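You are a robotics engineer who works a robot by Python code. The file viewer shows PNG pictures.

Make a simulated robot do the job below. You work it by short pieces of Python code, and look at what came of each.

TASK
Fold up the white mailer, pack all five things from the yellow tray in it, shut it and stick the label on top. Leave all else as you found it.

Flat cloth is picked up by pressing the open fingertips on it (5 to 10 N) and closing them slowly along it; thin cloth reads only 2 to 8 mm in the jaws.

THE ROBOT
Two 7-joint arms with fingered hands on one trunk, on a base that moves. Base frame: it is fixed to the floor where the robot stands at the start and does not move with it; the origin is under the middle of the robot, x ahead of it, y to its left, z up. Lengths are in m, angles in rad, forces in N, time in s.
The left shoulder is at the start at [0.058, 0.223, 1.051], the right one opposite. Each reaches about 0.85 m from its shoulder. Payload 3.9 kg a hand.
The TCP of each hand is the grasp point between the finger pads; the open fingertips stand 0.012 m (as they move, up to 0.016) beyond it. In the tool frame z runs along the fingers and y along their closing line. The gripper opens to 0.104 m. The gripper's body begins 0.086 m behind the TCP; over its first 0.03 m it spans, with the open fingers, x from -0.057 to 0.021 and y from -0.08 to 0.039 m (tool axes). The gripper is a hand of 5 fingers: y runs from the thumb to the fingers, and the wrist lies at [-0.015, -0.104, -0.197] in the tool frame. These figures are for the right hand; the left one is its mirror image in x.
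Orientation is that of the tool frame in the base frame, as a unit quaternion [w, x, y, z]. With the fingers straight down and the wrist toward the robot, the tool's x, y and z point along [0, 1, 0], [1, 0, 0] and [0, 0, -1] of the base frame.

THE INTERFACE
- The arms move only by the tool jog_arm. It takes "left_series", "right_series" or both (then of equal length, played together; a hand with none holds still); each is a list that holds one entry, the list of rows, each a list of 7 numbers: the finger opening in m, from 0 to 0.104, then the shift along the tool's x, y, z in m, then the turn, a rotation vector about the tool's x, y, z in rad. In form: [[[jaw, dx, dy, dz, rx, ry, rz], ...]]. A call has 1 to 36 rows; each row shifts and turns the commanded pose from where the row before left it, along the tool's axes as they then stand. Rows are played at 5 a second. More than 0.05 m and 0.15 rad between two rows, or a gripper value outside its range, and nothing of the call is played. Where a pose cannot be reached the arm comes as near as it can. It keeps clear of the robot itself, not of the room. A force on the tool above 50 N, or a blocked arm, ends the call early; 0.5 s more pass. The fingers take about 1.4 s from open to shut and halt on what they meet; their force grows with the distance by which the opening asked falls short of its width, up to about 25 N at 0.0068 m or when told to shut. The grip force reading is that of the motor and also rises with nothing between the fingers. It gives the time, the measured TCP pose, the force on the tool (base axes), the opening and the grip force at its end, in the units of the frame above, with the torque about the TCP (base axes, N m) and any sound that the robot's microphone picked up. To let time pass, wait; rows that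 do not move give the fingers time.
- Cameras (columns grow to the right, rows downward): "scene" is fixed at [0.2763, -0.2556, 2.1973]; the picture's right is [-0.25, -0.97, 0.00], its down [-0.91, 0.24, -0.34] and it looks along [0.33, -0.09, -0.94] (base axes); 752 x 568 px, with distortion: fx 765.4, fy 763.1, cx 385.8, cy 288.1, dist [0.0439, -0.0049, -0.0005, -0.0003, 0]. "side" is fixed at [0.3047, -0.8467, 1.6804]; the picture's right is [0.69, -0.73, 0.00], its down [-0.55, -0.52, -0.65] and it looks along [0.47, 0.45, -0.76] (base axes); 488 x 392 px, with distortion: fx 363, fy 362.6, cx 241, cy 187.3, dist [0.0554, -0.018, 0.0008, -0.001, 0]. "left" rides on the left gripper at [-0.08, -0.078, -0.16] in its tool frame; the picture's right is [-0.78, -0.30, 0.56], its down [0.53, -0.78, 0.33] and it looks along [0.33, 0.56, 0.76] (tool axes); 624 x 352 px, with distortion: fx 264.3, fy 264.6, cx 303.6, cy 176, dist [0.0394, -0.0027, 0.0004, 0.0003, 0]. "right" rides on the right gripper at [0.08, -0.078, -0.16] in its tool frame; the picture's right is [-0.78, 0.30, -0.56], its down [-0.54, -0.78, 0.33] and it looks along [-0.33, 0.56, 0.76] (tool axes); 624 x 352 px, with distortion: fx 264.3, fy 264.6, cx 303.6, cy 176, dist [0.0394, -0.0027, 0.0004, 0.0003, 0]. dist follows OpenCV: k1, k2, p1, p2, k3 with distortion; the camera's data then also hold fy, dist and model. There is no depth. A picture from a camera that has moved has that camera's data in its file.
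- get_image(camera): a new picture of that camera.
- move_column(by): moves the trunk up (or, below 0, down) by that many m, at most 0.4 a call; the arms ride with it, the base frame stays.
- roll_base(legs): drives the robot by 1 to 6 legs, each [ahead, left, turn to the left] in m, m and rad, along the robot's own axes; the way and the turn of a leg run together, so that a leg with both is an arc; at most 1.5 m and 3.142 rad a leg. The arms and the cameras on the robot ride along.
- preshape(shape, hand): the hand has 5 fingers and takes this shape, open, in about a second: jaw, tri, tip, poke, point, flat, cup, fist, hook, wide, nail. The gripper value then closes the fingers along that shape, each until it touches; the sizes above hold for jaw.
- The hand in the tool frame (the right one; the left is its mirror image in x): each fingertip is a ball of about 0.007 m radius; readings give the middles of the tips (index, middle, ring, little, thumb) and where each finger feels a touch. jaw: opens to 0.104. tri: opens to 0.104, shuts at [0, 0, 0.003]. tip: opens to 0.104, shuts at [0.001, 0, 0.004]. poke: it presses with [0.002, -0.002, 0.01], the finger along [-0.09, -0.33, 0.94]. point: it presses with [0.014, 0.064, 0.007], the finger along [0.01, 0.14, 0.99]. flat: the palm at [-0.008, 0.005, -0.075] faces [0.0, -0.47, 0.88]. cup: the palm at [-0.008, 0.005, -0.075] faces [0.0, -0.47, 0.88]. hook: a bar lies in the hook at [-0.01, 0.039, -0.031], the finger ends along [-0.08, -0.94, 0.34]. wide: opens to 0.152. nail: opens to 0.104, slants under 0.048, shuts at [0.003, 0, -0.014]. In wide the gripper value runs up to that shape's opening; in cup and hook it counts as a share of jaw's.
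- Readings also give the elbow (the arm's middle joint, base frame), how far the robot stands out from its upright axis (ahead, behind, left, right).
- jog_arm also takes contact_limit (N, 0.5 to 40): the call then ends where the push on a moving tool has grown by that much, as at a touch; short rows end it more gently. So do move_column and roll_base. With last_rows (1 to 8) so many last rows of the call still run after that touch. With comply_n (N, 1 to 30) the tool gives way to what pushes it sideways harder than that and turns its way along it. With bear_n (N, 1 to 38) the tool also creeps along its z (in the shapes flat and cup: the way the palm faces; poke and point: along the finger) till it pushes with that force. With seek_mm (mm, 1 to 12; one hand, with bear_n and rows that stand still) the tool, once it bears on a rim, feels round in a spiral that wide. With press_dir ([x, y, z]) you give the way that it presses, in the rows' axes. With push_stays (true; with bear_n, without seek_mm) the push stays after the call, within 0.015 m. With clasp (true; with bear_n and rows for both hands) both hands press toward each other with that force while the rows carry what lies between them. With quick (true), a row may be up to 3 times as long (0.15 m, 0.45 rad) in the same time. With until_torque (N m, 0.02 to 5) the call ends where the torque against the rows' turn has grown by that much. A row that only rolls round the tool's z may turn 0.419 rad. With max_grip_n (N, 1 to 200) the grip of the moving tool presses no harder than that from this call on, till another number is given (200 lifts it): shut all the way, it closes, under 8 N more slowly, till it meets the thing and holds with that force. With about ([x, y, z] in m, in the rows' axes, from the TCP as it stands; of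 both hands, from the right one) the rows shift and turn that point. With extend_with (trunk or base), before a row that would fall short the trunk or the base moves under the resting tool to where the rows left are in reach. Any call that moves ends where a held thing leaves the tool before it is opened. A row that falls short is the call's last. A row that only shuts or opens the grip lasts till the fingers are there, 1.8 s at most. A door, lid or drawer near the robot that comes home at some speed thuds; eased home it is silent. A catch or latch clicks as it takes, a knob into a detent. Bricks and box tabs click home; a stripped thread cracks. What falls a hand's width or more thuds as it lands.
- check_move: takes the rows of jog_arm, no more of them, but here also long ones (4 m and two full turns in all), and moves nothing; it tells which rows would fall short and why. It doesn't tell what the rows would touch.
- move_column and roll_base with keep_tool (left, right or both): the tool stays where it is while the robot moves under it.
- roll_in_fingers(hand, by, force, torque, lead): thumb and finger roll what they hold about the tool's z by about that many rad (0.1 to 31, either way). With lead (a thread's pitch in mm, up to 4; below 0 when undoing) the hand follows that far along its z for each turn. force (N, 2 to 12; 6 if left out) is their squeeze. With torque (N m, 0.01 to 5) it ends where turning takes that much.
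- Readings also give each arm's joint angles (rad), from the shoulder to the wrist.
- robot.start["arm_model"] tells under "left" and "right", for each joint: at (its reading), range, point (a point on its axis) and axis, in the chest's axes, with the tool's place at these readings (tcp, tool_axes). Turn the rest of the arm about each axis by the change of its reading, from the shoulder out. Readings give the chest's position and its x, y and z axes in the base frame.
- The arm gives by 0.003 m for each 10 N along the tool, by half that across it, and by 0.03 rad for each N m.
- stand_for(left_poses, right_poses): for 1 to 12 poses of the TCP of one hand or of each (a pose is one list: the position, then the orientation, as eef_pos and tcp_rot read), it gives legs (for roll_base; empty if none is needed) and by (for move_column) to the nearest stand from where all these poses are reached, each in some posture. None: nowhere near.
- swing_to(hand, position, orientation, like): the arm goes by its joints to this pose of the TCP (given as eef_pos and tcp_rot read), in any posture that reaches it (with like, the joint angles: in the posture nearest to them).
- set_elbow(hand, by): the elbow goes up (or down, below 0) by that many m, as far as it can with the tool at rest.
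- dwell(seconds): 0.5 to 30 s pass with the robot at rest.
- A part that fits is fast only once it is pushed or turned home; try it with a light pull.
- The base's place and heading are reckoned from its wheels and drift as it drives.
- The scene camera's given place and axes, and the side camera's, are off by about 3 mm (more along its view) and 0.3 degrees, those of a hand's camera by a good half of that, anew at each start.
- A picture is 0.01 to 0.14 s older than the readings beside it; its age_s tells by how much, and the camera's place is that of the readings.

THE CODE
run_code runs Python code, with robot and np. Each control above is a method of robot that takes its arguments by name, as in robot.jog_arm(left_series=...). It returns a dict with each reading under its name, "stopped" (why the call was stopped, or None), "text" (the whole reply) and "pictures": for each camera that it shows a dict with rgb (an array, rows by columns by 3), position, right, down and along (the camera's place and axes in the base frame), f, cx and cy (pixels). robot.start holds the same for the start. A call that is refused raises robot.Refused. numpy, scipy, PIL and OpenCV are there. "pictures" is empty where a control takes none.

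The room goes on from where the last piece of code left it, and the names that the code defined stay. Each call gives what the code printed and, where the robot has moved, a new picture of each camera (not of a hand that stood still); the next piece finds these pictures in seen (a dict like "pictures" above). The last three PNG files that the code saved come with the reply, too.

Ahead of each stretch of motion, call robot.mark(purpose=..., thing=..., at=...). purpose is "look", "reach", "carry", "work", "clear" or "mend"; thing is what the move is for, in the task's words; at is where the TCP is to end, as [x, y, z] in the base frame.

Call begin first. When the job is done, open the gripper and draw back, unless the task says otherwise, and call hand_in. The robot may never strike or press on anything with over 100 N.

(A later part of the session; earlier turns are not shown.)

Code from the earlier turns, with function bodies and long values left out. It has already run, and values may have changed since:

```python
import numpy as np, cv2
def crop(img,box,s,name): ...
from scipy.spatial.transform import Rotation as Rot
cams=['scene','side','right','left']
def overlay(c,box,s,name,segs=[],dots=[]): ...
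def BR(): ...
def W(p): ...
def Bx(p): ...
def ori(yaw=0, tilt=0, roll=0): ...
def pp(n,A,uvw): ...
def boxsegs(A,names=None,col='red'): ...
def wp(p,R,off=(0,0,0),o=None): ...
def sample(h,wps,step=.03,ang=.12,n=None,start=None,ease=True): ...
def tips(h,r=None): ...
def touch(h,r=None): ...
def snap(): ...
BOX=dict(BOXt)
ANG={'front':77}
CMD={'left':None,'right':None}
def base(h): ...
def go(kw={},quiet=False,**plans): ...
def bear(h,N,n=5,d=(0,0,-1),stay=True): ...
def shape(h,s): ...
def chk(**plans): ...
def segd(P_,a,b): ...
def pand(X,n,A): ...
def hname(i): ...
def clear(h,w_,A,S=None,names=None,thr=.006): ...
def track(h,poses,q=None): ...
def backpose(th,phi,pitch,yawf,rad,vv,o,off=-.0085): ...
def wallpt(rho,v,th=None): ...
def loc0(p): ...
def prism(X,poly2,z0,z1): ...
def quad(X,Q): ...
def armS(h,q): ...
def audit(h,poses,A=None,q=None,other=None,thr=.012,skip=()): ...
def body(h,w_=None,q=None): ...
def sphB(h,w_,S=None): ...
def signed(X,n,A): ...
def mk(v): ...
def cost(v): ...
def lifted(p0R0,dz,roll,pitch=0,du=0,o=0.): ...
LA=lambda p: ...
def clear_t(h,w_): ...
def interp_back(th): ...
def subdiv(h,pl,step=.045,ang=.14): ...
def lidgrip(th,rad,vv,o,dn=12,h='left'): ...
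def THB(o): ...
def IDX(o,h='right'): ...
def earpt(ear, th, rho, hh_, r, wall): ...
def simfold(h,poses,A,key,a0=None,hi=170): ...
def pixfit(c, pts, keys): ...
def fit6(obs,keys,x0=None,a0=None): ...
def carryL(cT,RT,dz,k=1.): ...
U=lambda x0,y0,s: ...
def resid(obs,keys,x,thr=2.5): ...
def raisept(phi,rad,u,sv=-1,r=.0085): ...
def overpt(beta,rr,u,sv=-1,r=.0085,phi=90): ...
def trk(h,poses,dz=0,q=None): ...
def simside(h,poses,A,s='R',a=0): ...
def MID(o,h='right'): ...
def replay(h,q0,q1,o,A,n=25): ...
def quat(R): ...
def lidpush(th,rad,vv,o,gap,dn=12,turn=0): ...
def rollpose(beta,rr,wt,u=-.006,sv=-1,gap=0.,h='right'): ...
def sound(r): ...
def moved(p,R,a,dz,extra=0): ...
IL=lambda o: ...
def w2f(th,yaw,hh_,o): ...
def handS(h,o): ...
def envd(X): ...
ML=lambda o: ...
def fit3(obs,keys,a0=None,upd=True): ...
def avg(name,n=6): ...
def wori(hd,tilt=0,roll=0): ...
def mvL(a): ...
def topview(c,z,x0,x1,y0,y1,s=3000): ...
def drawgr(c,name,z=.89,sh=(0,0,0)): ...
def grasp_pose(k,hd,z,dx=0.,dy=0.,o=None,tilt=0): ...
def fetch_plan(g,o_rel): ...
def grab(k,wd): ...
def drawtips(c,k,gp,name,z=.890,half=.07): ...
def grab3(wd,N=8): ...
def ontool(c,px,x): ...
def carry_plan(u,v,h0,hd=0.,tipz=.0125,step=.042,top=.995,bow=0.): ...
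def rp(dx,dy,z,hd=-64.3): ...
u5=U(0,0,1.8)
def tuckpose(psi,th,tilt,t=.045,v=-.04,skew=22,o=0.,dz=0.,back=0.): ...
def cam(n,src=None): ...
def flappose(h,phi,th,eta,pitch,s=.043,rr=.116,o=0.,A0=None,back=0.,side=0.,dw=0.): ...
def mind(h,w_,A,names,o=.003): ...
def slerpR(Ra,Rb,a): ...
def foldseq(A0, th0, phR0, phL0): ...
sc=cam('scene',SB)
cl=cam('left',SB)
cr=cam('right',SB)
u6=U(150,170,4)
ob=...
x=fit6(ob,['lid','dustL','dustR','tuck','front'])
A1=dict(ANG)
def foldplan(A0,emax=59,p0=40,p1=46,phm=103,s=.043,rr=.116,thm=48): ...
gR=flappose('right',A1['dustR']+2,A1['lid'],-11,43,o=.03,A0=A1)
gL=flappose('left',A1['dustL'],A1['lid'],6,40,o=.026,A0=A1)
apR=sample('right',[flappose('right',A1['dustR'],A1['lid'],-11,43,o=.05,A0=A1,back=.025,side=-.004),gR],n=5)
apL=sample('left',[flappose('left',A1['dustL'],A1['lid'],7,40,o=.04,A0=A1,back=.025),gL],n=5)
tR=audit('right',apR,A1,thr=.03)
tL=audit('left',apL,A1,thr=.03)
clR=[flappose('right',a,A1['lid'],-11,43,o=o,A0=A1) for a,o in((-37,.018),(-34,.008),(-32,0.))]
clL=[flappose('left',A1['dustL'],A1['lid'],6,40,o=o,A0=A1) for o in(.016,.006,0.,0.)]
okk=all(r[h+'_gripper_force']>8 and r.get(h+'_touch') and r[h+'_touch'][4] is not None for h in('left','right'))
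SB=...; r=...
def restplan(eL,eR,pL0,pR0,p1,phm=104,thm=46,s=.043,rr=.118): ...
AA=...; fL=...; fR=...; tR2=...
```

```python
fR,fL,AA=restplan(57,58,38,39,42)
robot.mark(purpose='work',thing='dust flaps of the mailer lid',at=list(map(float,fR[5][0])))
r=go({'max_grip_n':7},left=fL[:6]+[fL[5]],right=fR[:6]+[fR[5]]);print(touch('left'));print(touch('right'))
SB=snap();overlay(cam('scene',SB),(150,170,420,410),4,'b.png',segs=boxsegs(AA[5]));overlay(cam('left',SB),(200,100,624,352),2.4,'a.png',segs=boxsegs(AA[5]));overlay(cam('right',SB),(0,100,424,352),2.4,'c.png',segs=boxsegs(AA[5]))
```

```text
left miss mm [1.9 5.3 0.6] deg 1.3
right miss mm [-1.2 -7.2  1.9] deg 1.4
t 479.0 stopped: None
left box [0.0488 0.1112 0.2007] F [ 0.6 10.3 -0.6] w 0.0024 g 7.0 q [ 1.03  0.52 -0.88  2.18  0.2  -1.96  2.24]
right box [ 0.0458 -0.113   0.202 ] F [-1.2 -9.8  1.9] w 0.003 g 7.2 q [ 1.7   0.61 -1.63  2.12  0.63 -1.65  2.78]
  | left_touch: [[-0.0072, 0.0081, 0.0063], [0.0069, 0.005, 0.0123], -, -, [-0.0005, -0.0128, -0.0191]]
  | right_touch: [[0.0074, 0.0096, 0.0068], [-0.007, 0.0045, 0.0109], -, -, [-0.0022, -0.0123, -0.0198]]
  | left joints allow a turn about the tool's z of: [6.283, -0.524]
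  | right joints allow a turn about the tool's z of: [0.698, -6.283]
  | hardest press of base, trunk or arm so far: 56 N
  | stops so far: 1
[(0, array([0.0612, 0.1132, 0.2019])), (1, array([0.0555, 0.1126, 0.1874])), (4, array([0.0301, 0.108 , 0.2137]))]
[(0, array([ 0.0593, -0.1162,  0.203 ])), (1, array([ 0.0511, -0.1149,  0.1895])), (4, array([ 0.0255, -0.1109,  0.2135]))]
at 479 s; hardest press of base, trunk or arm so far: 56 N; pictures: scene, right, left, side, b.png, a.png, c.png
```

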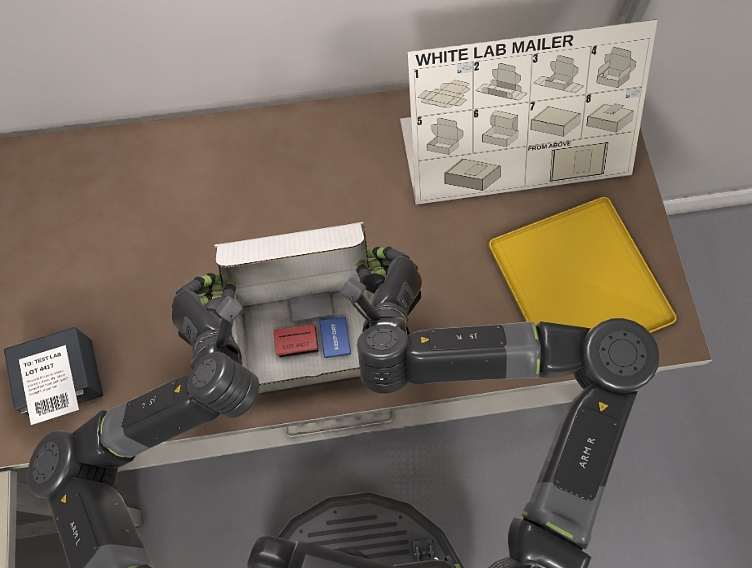

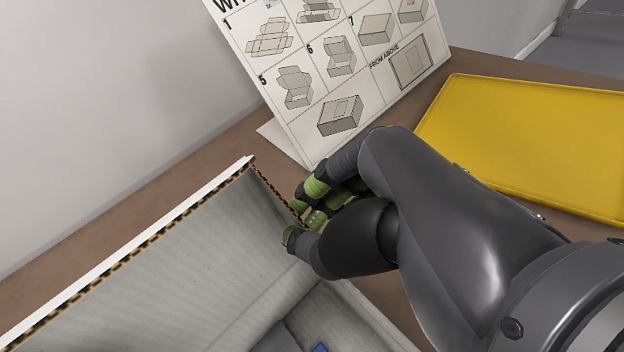

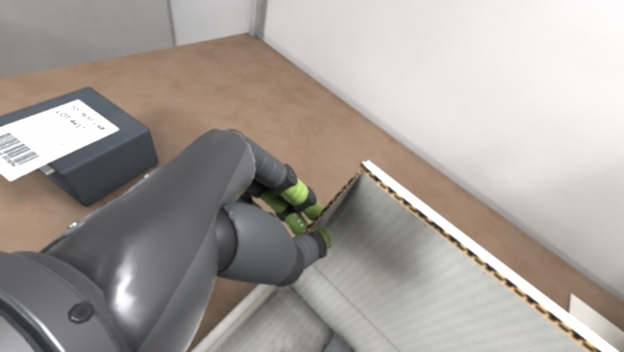

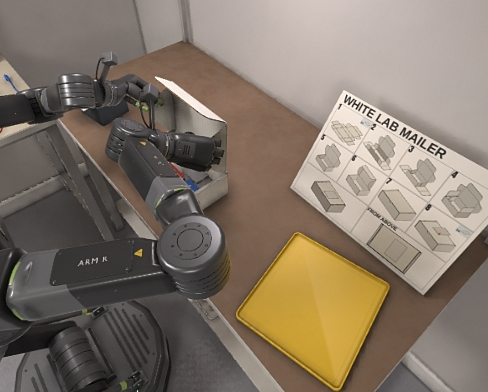

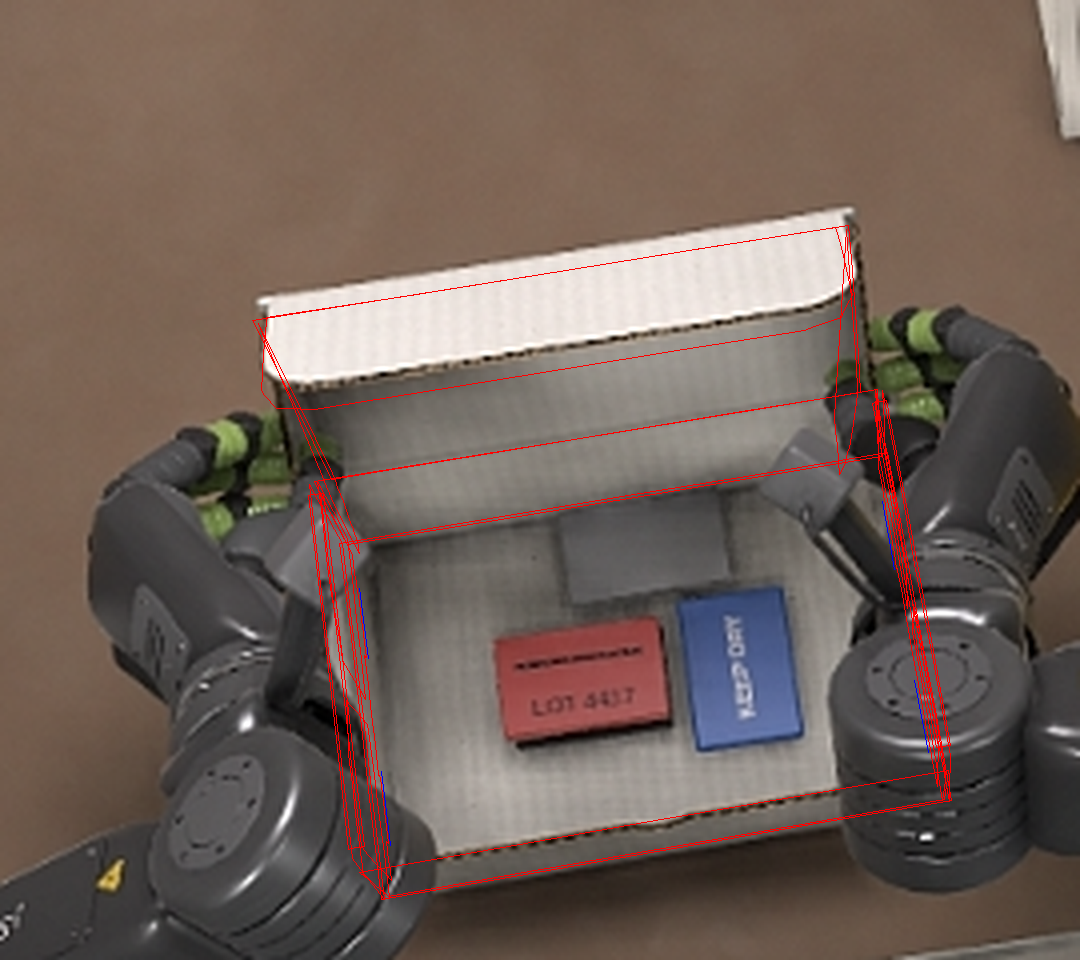

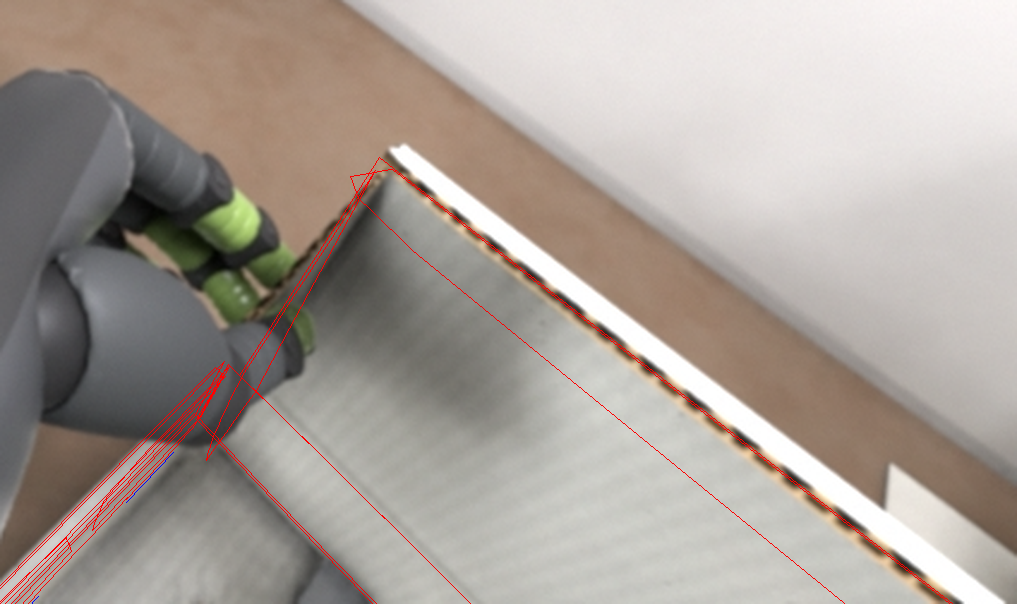

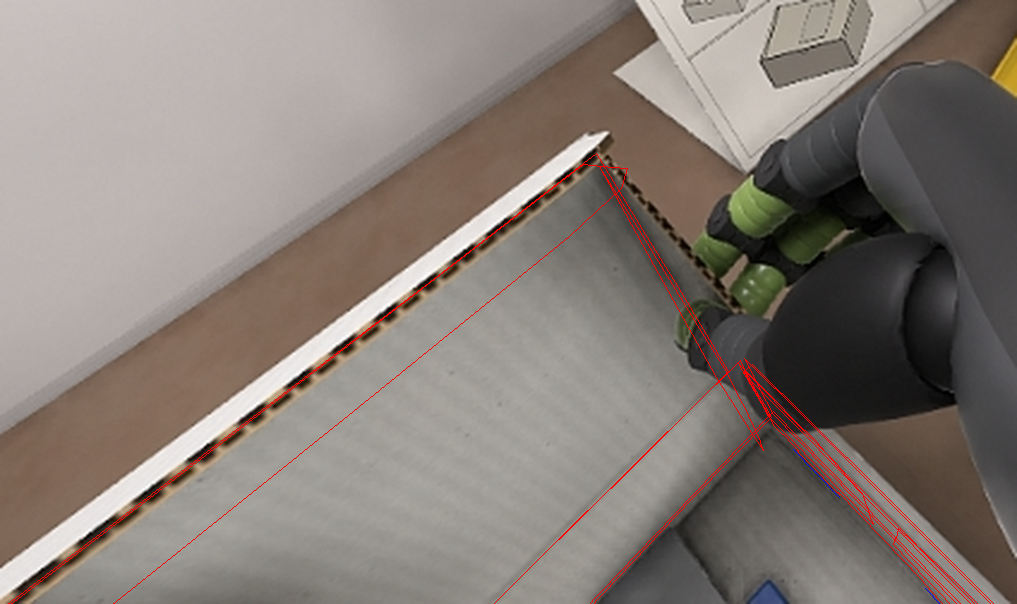

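```python
BOX['c']=W([.001,-.001,0])
fR,fL,AA=restplan(57,58,38,39,42,phm=105,thm=48,s=.044,rr=.119)
robot.mark(purpose='work',thing='lid of the mailer',at=list(map(float,fR[-1][0])))
r=go({},left=fL[6:11],right=fR[6:11]);print(touch('left'));print(touch('right'));print(AA[10]['lid'])
SB=snap();overlay(cam('scene',SB),(150,170,420,410),4,'b.png',segs=boxsegs(AA[10]));crop(SB['left']['rgb'],(200,100,624,352),2.4,'a.png');crop(SB['right']['rgb'],(0,100,424,352),2.4,'c.png')
```

```text
left miss mm [-0.1  4.6  3.8] deg 1.7
right miss mm [-2.2 -7.2  1.9] deg 1.0
t 480.4 stopped: None
left box [-0.0053  0.1095  0.1738] F [-0.5 10.   2.5] w 0.001 g 6.9 q [ 0.8   0.62 -1.22  2.36 -0.53 -1.81  2.47]
right box [-0.0074 -0.112   0.1719] F [-1.2 -8.6  1.6] w 0.0038 g 7.0 q [ 1.31  0.63 -1.71  2.32 -0.24 -1.87  2.87]
  | left_touch: [[-0.0069, 0.0088, 0.0069], [0.0071, 0.0067, 0.0138], -, -, [0.0003, -0.0106, -0.0191]]
  | right_touch: [[0.0077, 0.0109, 0.008], [-0.007, 0.0061, 0.0114], -, -, [0.0004, -0.0113, -0.017]]
  | left joints allow a turn about the tool's z of: [3.316, -1.047]
  | right joints allow a turn about the tool's z of: [0.873, -3.316]
  | hardest press of base, trunk or arm so far: 56 N
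  | stops so far: 1
[(0, array([0.006 , 0.1119, 0.18  ])), (1, array([0.0085, 0.1122, 0.1645])), (4, array([-0.0269,  0.1081,  0.177 ]))]
[(0, array([ 0.0061, -0.1156,  0.1788])), (1, array([ 0.004 , -0.1152,  0.1631])), (4, array([-0.0273, -0.1088,  0.1752]))]
26.390221001747697
at 480 s; hardest press of base, trunk or arm so far: 56 N; pictures: scene, right, left, side, b.png, a.png, c.png
```

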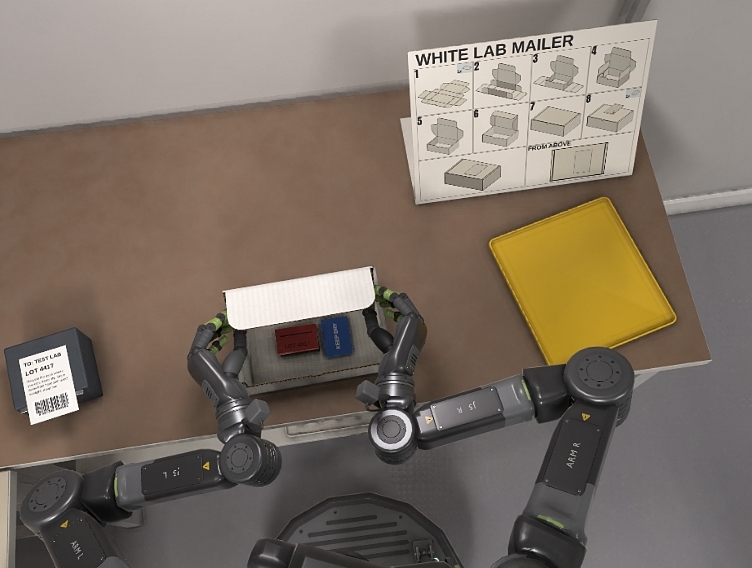

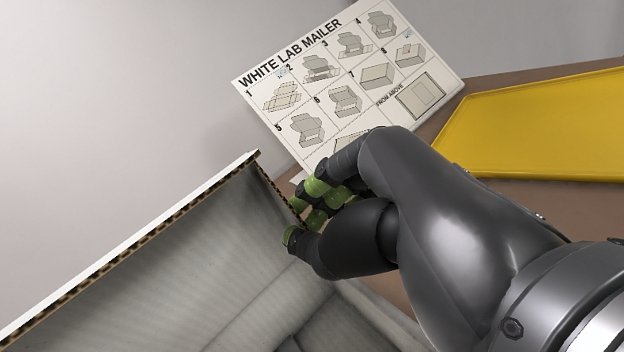

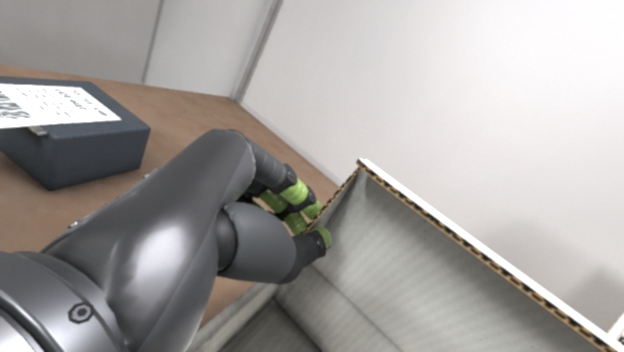

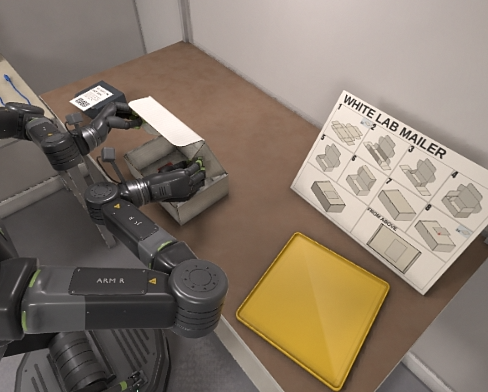

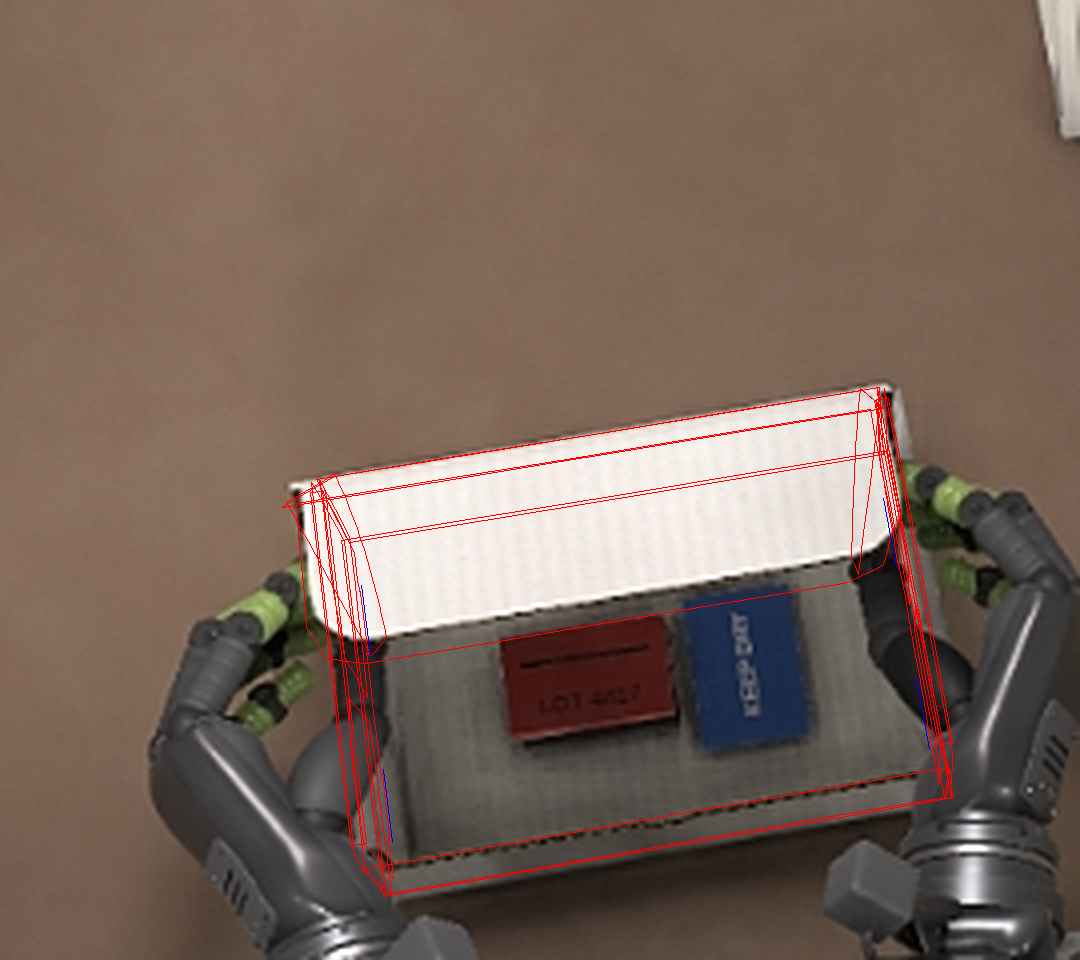

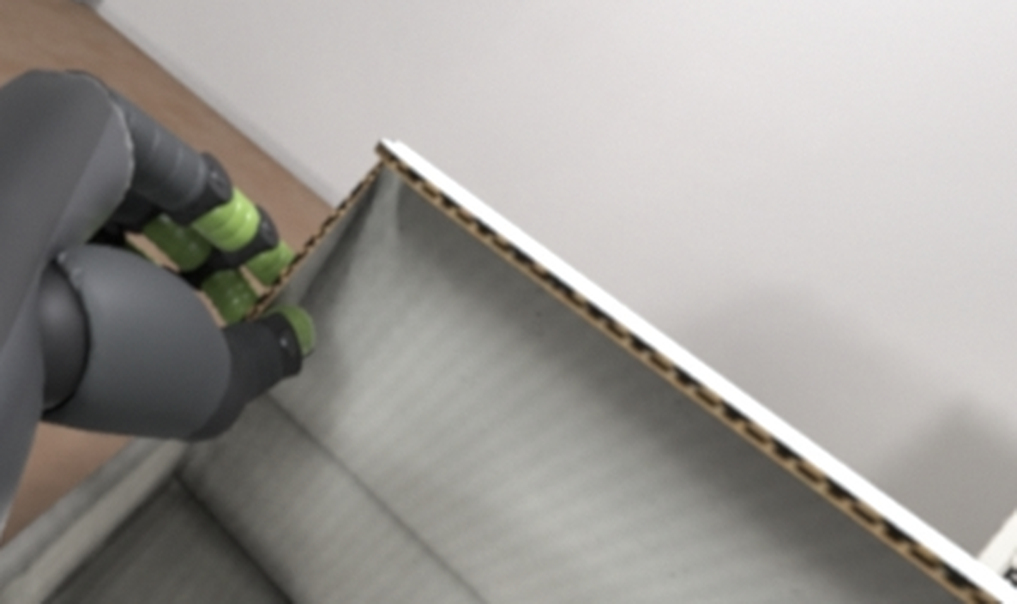

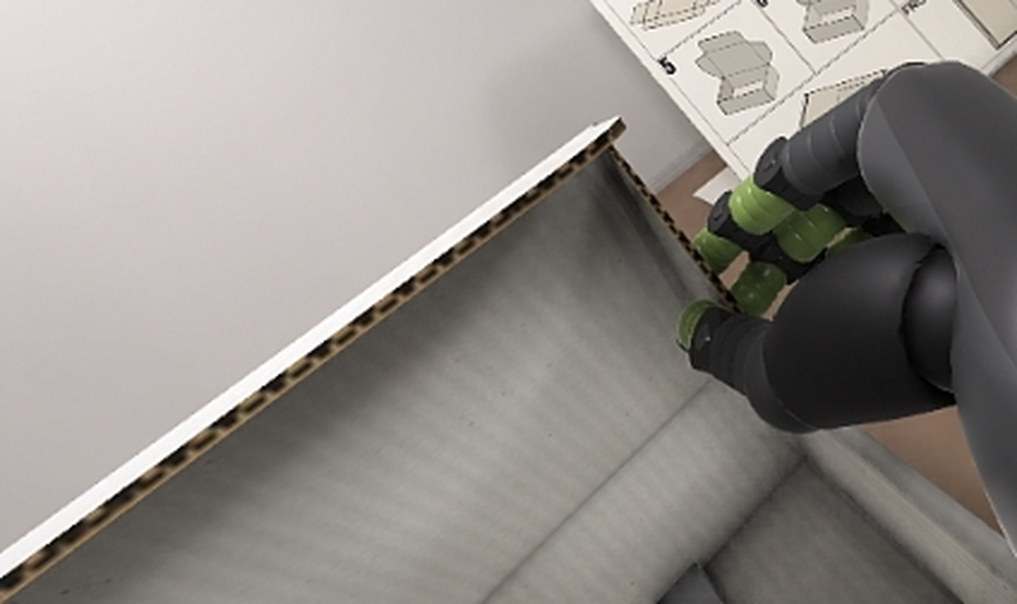

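```python
BOX['c']=W([0,-.002,0])
fR=[];fL=[];AA=[]
for t in(31,36,41,45,48.5,50.5):
    f=t/48;A=A1|{'dustR':105,'dustL':105,'lid':t};AA.append(A)
    fR.append(flappose('right',105,t,58,39+4*f,.044,.119,A0=A1,dw=.001));fL.append(flappose('left',105,t,57,38+5*f,.044,.119,A0=A1,dw=.001))
tR2=audit('right',fR,AA,thr=.025,skip=('dustR','earFR','inR','outR'));tL2=audit('left',fL,AA,thr=.025,skip=('dustL','earFL','inL','outL'))
if chk(left=fL,right=fR):
    r=go({},left=fL,right=fR);print(touch('left'));print(touch('right'));print(tips('right'),tips('left'))
    SB={n:avg(n,3) for n in cams};A_=A1|{'dustR':95,'dustL':95,'lid':48}
    overlay(cam('scene',SB),(180,230,420,430),4.5,'b.png',segs=boxsegs(A_));overlay(cam('side',SB),(110,100,265,230),6.5,'c.png',segs=boxsegs(A_));crop(SB['side']['rgb'],(110,100,265,230),6.5,'a.png')
```

```text
right ik err 0.000 margin 0.21 elbow z -0.00..0.13 {'stripR': '3mm row5 l0', 'front': '21mm row5 thumb4'}
left ik err 0.000 margin 0.17 elbow z -0.01..0.06 {'stripL': '4mm row5 l0', 'front': '21mm row5 thumb4'}
every row is in reach
left miss mm [-0.7  2.2  2.4] deg 1.3
right miss mm [-2.9 -5.6  0.8] deg 1.1
t 482.0 stopped: None
left box [-0.0355  0.107   0.1285] F [-0.4  9.7  3.9] w 0.001 g 6.7 q [ 0.54  0.62 -1.36  2.14 -1.22 -1.65  2.74]
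right box [-0.0376 -0.1104  0.1269] F [-1.4 -9.5 -0.7] w 0.0035 g 7.3 q [ 0.93  0.61 -1.77  2.11 -1.01 -1.84  2.93]
  | left_touch: [[-0.0074, 0.0096, 0.0067], [0.0065, 0.0056, 0.0121], -, -, [0.0015, -0.0111, -0.0183]]
  | right_touch: [[0.0092, 0.0122, 0.0094], [-0.0066, 0.0051, 0.0124], -, -, [-0.0009, -0.0095, -0.0131]]
  | left joints allow a turn about the tool's z of: [2.793, -2.094]
  | right joints allow a turn about the tool's z of: [2.094, -5.585]
  | hardest press of base, trunk or arm so far: 56 N
  | stops so far: 1
[(0, array([-0.0273,  0.1099,  0.1393])), (1, array([-0.0212,  0.1095,  0.1251])), (4, array([-0.0559,  0.1051,  0.1223]))]
[(0, array([-0.0264, -0.114 ,  0.1404])), (1, array([-0.0233, -0.1124,  0.1232])), (4, array([-0.0528, -0.1075,  0.122 ]))]
[[-0.0284 -0.1189  0.1391]
 [-0.0299 -0.1199  0.1207]
 [-0.0308 -0.1279  0.1056]
 [-0.0401 -0.1333  0.09  ]
 [-0.039  -0.103   0.1239]] [[-0.0266  0.1138  0.1377]
 [-0.0264  0.1161  0.1222]
 [-0.0309  0.1206  0.1056]
 [-0.0385  0.1297  0.0917]
 [-0.0355  0.0987  0.1269]]
at 482 s; hardest press of base, trunk or arm so far: 56 N; pictures: scene, right, left, side, b.png, c.png, a.png
```

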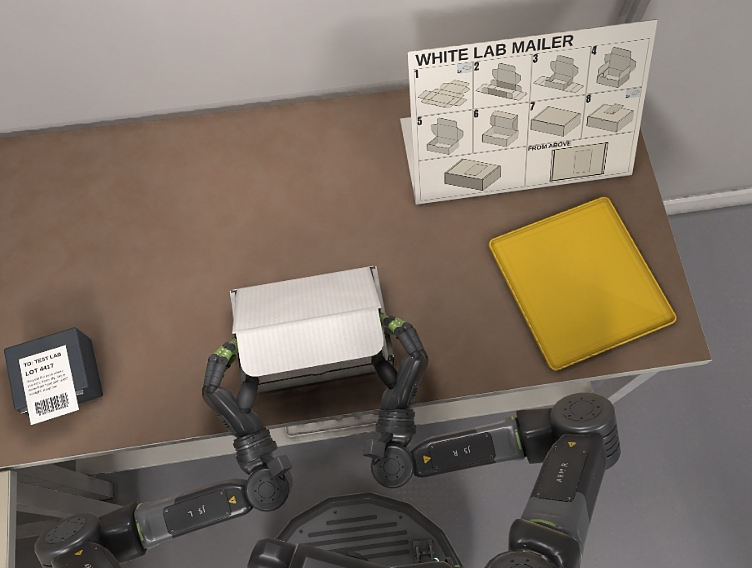

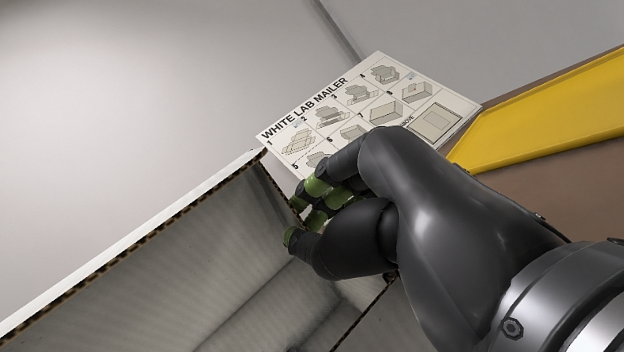

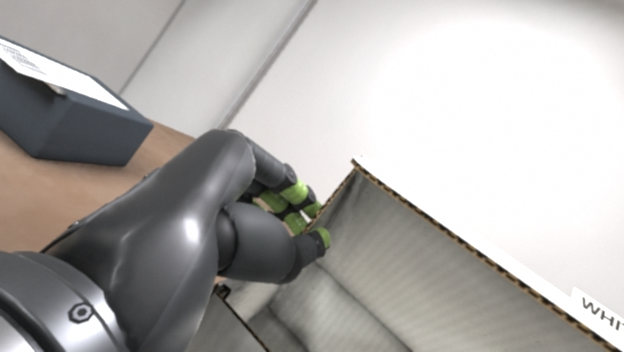

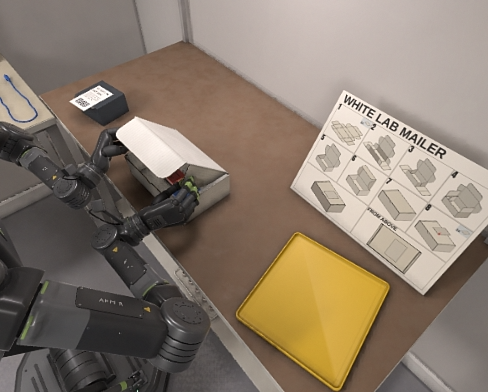

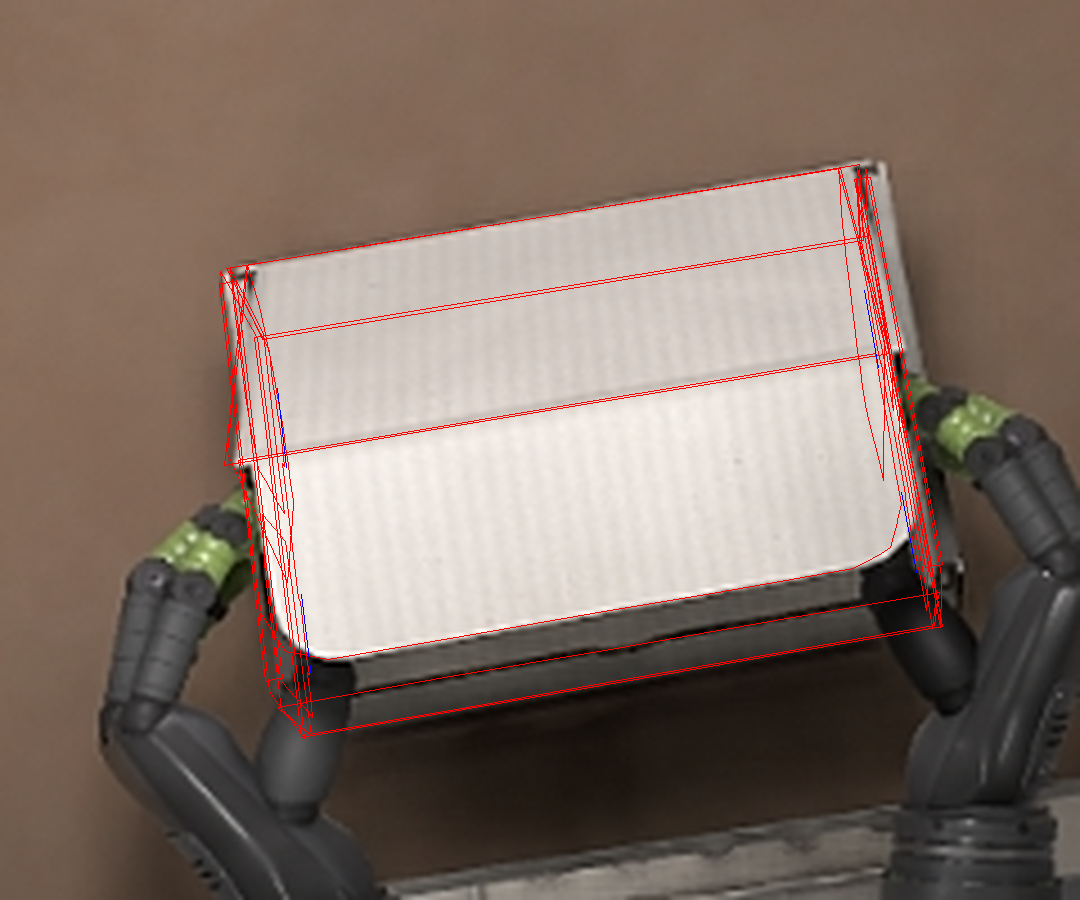

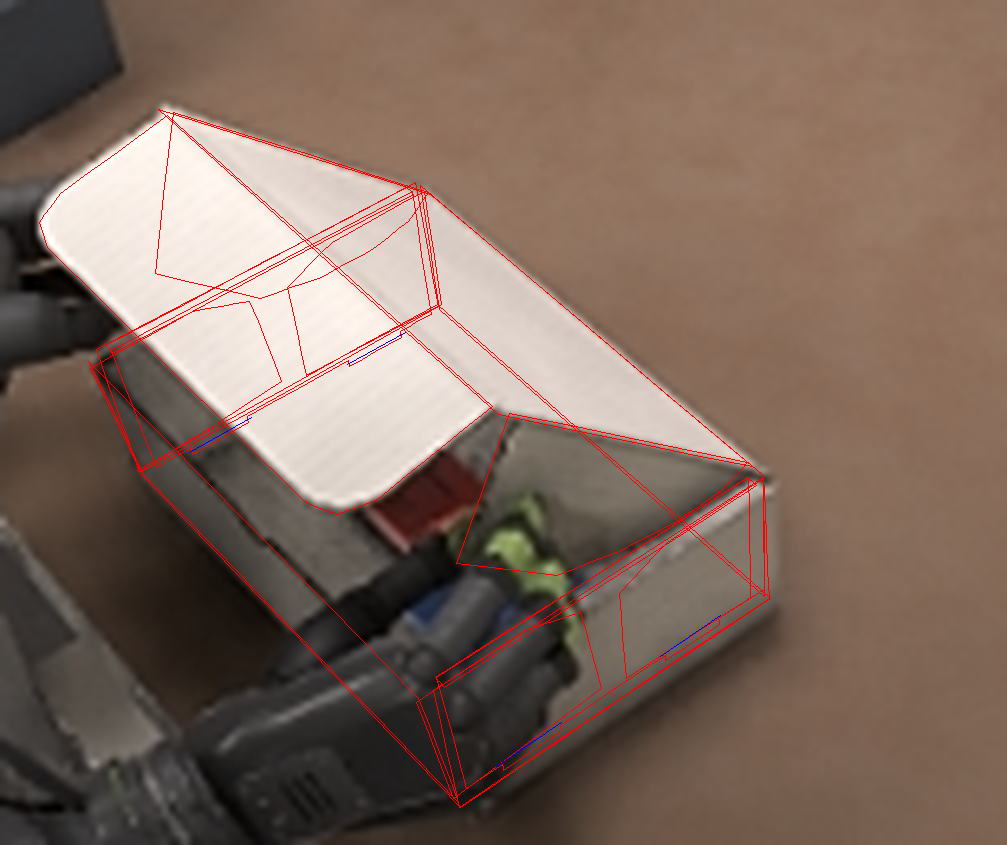

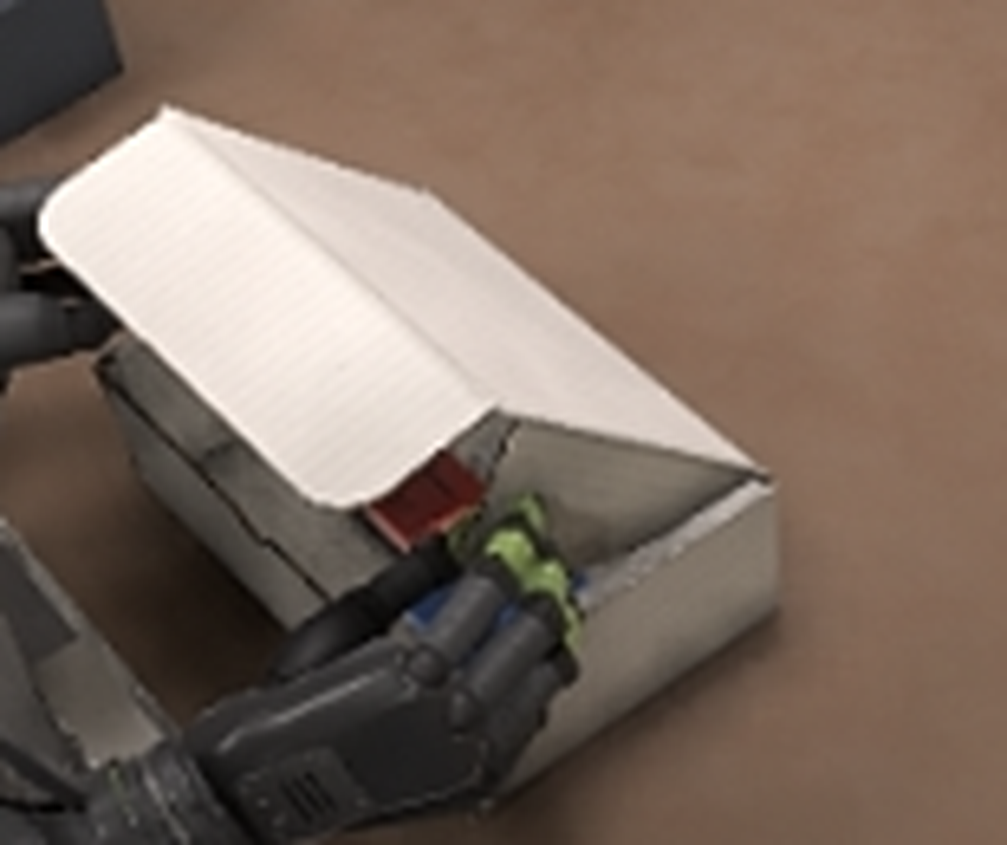

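```python
sc=cam('scene',SB);sd=cam('side',SB);u7=U(180,230,4.5);u8=U(110,100,6.5)
ANG.update(lid=48,dustL=95,dustR=95)
ob=[(sc,'lid',(.319,.115,0),u7(234,464)),(sc,'lid',(.319,-.115,0),u7(903,350)),(sc,'back',(.16,.1225,.0015),u7(234,270)),(sc,'back',(.16,-.1225,.0015),u7(872,162)),(sc,'tuck',(.391,.09,0),u7(335,659)),(sc,'tuck',(.391,-.09,0),u7(868,566)),
(sd,'lid',(.319,.115,0),u8(163,105)),(sd,'lid',(.319,-.115,0),u8(497,406)),(sd,'base',(.083,-.1285,0),u8(776,607)),(sd,'front',(-.1595,.1225,.0015),u8(100,362))]
fit3(ob,['lid','tuck']);print(BOX)
for th in(48,):print(pp('lid',ANG,(.16,0,.0015)),pp('lid',ANG,(.319,0,.0015)),pp('tuck',ANG,(.391,0,.0015)),pp('front',ANG,(-.1595,0,.003)))
DZ=.002
def cage(th,psi,x=.06,t=.043,v=.0,gf=0.,gt=0.,h='right'):
    A=ANG|{'lid':th,'tuck':psi}
    f=pp('lid',A,(.319-x,v,-.0075-gf))+[0,0,DZ];tb=pp('tuck',A,(.319+t,v,-.007-gt))+[0,0,DZ];d=f-tb
    o=np.hypot(d[0],d[2])-.014;tilt=np.degrees(np.arctan2(d[2],d[0]))
    return wp((f+tb)/2,ori(0,tilt),(0,0,.0038),o),A,tilt
for a in[(48,57),(50,70),(53,85),(56,100),(58,106),(64,106),(70,106)]:
    w_,A,tl=cage(*a);print(a,np.round(Bx(w_[0]),3),'o %.3f tilt %.0f'%(w_[2],tl),'tip',np.round(pp('tuck',A,(.391,0,0)),3),clear('right',w_,A,thr=.008))
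```

```text
shift [-0.0014 -0.0036  0.    ] yaw -4.4 {'lid': 48.1, 'tuck': 47.6} res med 0.38 max 1.8
{'c': array([ 0.6833, -0.2402,  0.8799]), 'yaw': np.float64(-0.07641099683613306)}
[0.0855 0.     0.0785] [-0.0294  0.      0.1884] [-0.1013  0.      0.1835] [-0.088   0.      0.0778]
(48, 57) [-0.025 -0.     0.176] o 0.085 tilt -20 tip [-0.1    0.     0.174] ['lid:m0 2', 'tuck:thumb0 3']
(50, 70) [-0.028  0.     0.167] o 0.081 tilt -12 tip [-0.097  0.     0.152] ['lid:m0 2', 'tuck:thumb0 2']
(53, 85) [-0.03   0.     0.156] o 0.074 tilt -4 tip [-0.089  0.     0.127] ['lid:m0 2', 'tuck:thumb0 2']
(56, 100) [-0.03   0.     0.146] o 0.067 tilt 5 tip [-0.076  0.     0.107] ['lid:m0 2', 'tuck:thumb0 1']
(58, 106) [-0.03   0.     0.141] o 0.063 tilt 9 tip [-0.07   0.     0.099] ['lid:m0 2', 'tuck:thumb0 1']
(64, 106) [-0.036  0.     0.128] o 0.063 tilt 15 tip [-0.071  0.     0.083] ['lid:m0 2', 'tuck:thumb0 0']
(70, 106) [-0.04   0.     0.115] o 0.063 tilt 21 tip [-0.071  0.     0.066] ['lid:m0 2', 'tuck:thumb0 0']
at 482 s; hardest press of base, trunk or arm so far: 56 N; pictures: none, as the robot has not moved
```

```python
ANG['tuck']=55
A2=ANG|{'dustL':90,'dustR':90}
pc,Rc=base('right');pcl,Rcl=base('left');vv_=BR()@[0,1,0]
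hovR,_,_=cage(48,55,gf=.012,gt=.02)
p1=pc-vv_*.008
wR=[(p1-Rc[:,2]*.02-vv_*.002,Rc,.03),(p1-Rc[:,2]*.05+[0,0,.004],Rc,.034),(W([-.11,-.175,.17]),slerpR(Rc,hovR[1],.22),.05),(W([-.095,-.16,.235]),slerpR(Rc,hovR[1],.55),.07),(W([-.05,-.06,.245]),slerpR(Rc,hovR[1],.88),.088),(hovR[0]+[0,0,.018],hovR[1],hovR[2]),hovR]
plR=[(pc-vv_*.004,Rc,0.),(p1,Rc,.012),(p1,Rc,.028)]+sample('right',wR,step=.035,ang=.13,start=(p1,Rc,.028));n=len(plR);print(n)
plL=[(pcl+vv_*.003,Rcl,0.)]+[(pcl+vv_*.0065,Rcl,0.)]*(n-1)
LB=body('left')
tR=audit('right',plR[3:],A2,thr=.02,other=LB);print(np.round([x[0] for x in tR[::4]],2))
for i,w_ in enumerate(plR[2:14]): print(i,clear('right',w_,A2,thr=.008))
chk(left=plL,right=plR)
```

```text
25
right ik err 0.118 margin 0.00 elbow z 0.05..0.39 {'dustR': '7mm row0 i0', 'lid': '14mm row21 m0'}
[[ 0.59  0.66 -1.4   2.15 -1.17 -1.56  2.81]
 [-0.08  0.79 -0.65  2.51 -0.92 -1.07  2.32]
 [ 0.19  0.88 -0.22  2.51  0.23 -1.36  1.66]
 [ 1.14  0.95 -0.68  2.49  0.98 -1.63  1.6 ]
 [ 1.74  0.67 -1.26  2.03  1.38 -1.62  1.47]
 [ 1.83  0.25 -1.51  1.5   1.56 -1.62  1.19]]
0 ['dustR:i0 0']
1 ['dustR:i0 7']
2 []
3 []
4 []
5 []
6 []
7 []
8 []
9 []
10 []
11 []
right hand would fall short: row 8, 9, 10, 11, 12, 13, 14, 15, 16, 17, 18, 19, 20, 21, 22, 23 (row 8: joint 4 at its end (1 is at the shoulder); short by 0.012 m and 0.052 rad; another posture of the arm reaches the last pose; with extend_with the robot looks for a place from which the rows are in reach)
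at 482 s; hardest press of base, trunk or arm so far: 56 N; pictures: scene, side
```

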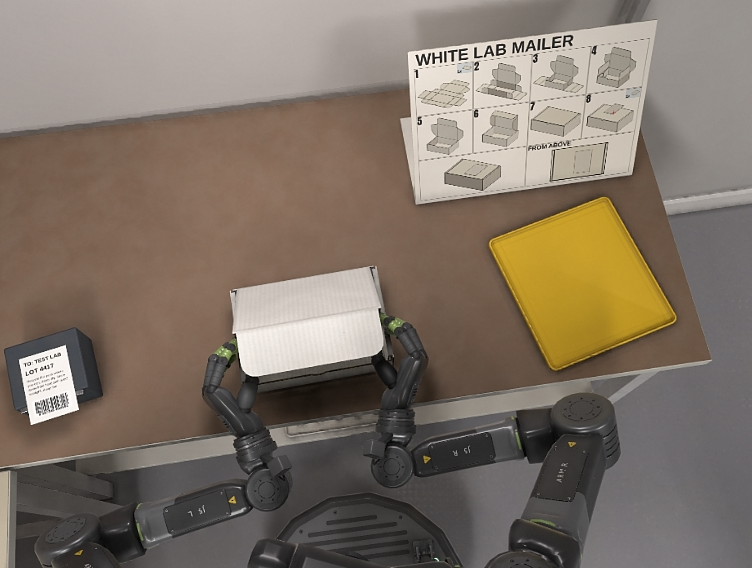

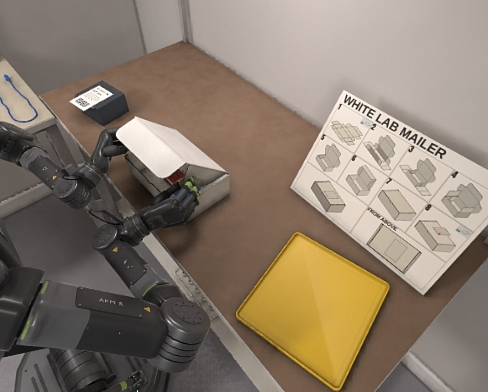

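```python
wR=[(p1-Rc[:,2]*.02-vv_*.002,Rc,.03),(p1-Rc[:,2]*.043+[0,0,.003],Rc,.03),(W([-.072,-.172,.14]),slerpR(Rc,hovR[1],.06),.034),(W([-.03,-.19,.18]),slerpR(Rc,hovR[1],.28),.045),(W([-.015,-.15,.235]),slerpR(Rc,hovR[1],.58),.065),(W([-.018,-.06,.24]),slerpR(Rc,hovR[1],.88),.088),(hovR[0]+[0,0,.018],hovR[1],hovR[2]),hovR]
plR=[(pc-vv_*.004,Rc,0.),(p1,Rc,.012),(p1,Rc,.028)]+sample('right',wR,step=.035,ang=.13,start=(p1,Rc,.028));n=len(plR);print(n)
plL=[(pcl+vv_*.003,Rcl,0.)]+[(pcl+vv_*.0065,Rcl,0.)]*(n-1)
tR=audit('right',plR[3:],A2,thr=.02,other=LB);print(np.round([x[0] for x in tR[::4]],2))
for i,w_ in enumerate(plR[2:]):
    c_=clear('right',w_,A2,thr=.015)
    if c_: print(i,c_)
chk(left=plL,right=plR)
```

```text
25
right ik err 0.000 margin 0.04 elbow z 0.05..0.38 {'dustR': '7mm row0 i0', 'lid': '14mm row21 m0'}
[[ 0.59  0.66 -1.4   2.15 -1.17 -1.56  2.81]
 [-0.01  0.77 -0.58  2.44 -0.84 -0.98  2.36]
 [ 0.39  0.79 -0.34  2.46  0.24 -1.21  1.59]
 [ 1.11  0.81 -0.7   2.25  0.84 -1.55  1.45]
 [ 1.65  0.63 -1.21  1.9   1.28 -1.61  1.36]
 [ 1.81  0.25 -1.49  1.5   1.55 -1.63  1.19]]
0 ['dustR:i0 0']
1 ['dustR:i0 7']
2 ['dustR:thumb0 14']
22 ['lid:m0 14']
every row is in reach
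at 482 s; hardest press of base, trunk or arm so far: 56 N; pictures: scene, side
```

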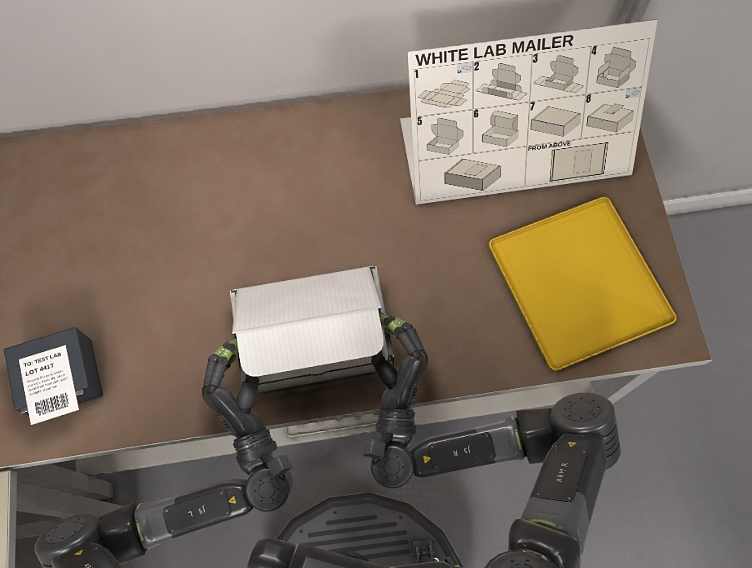

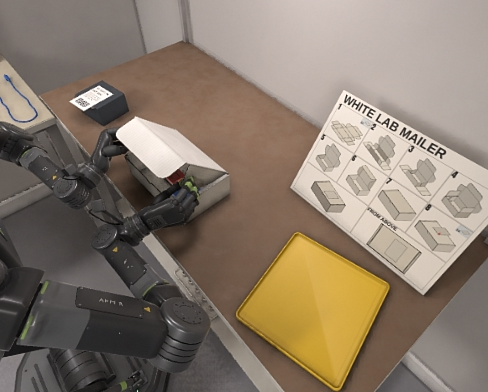

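```python
robot.mark(purpose='reach',thing='lid and tuck flap of the mailer',at=list(map(float,hovR[0])))
r=go({'max_grip_n':4},left=plL,right=plR);CMD['right']=None;print(touch('left'))
SB={n:avg(n,3) for n in cams}
overlay(cam('scene',SB),(180,230,420,430),4.5,'b.png',segs=boxsegs(A2));overlay(cam('side',SB),(110,100,265,230),6.5,'c.png',segs=boxsegs(A2));overlay(cam('right',SB),(0,0,624,352),1.8,'a.png',segs=boxsegs(A2))
```

```text
left miss mm [ 0.6 -1.   0.8] deg 0.4
right miss mm [-2.1 -3.6 -0.6] deg 0.1
t 488.7 stopped: None
left box [-0.0325  0.114   0.1269] F [-1.2  1.1  3.4] w 0.0005 g 3.8 q [ 0.53  0.64 -1.36  2.15 -1.21 -1.63  2.75]
right box [-0.0247 -0.0036  0.1901] F [-1.  -0.6  0.4] w 0.0949 g 0.1 q [ 1.75  0.27 -1.46  1.54  1.49 -1.65  1.21]
  | left_touch: [[-0.0078, 0.0062, 0.0064], -, -, -, [0.0008, -0.0122, -0.0179]]
  | left joints allow a turn about the tool's z of: [2.793, -2.094]
  | right joints allow a turn about the tool's z of: [1.396, -2.269]
  | hardest press of base, trunk or arm so far: 56 N
  | stops so far: 1
[(0, array([-0.0258,  0.1138,  0.1366])), (4, array([-0.0532,  0.1112,  0.121 ]))]
at 490 s; hardest press of base, trunk or arm so far: 56 N; pictures: scene, right, side, b.png, c.png, a.png
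```

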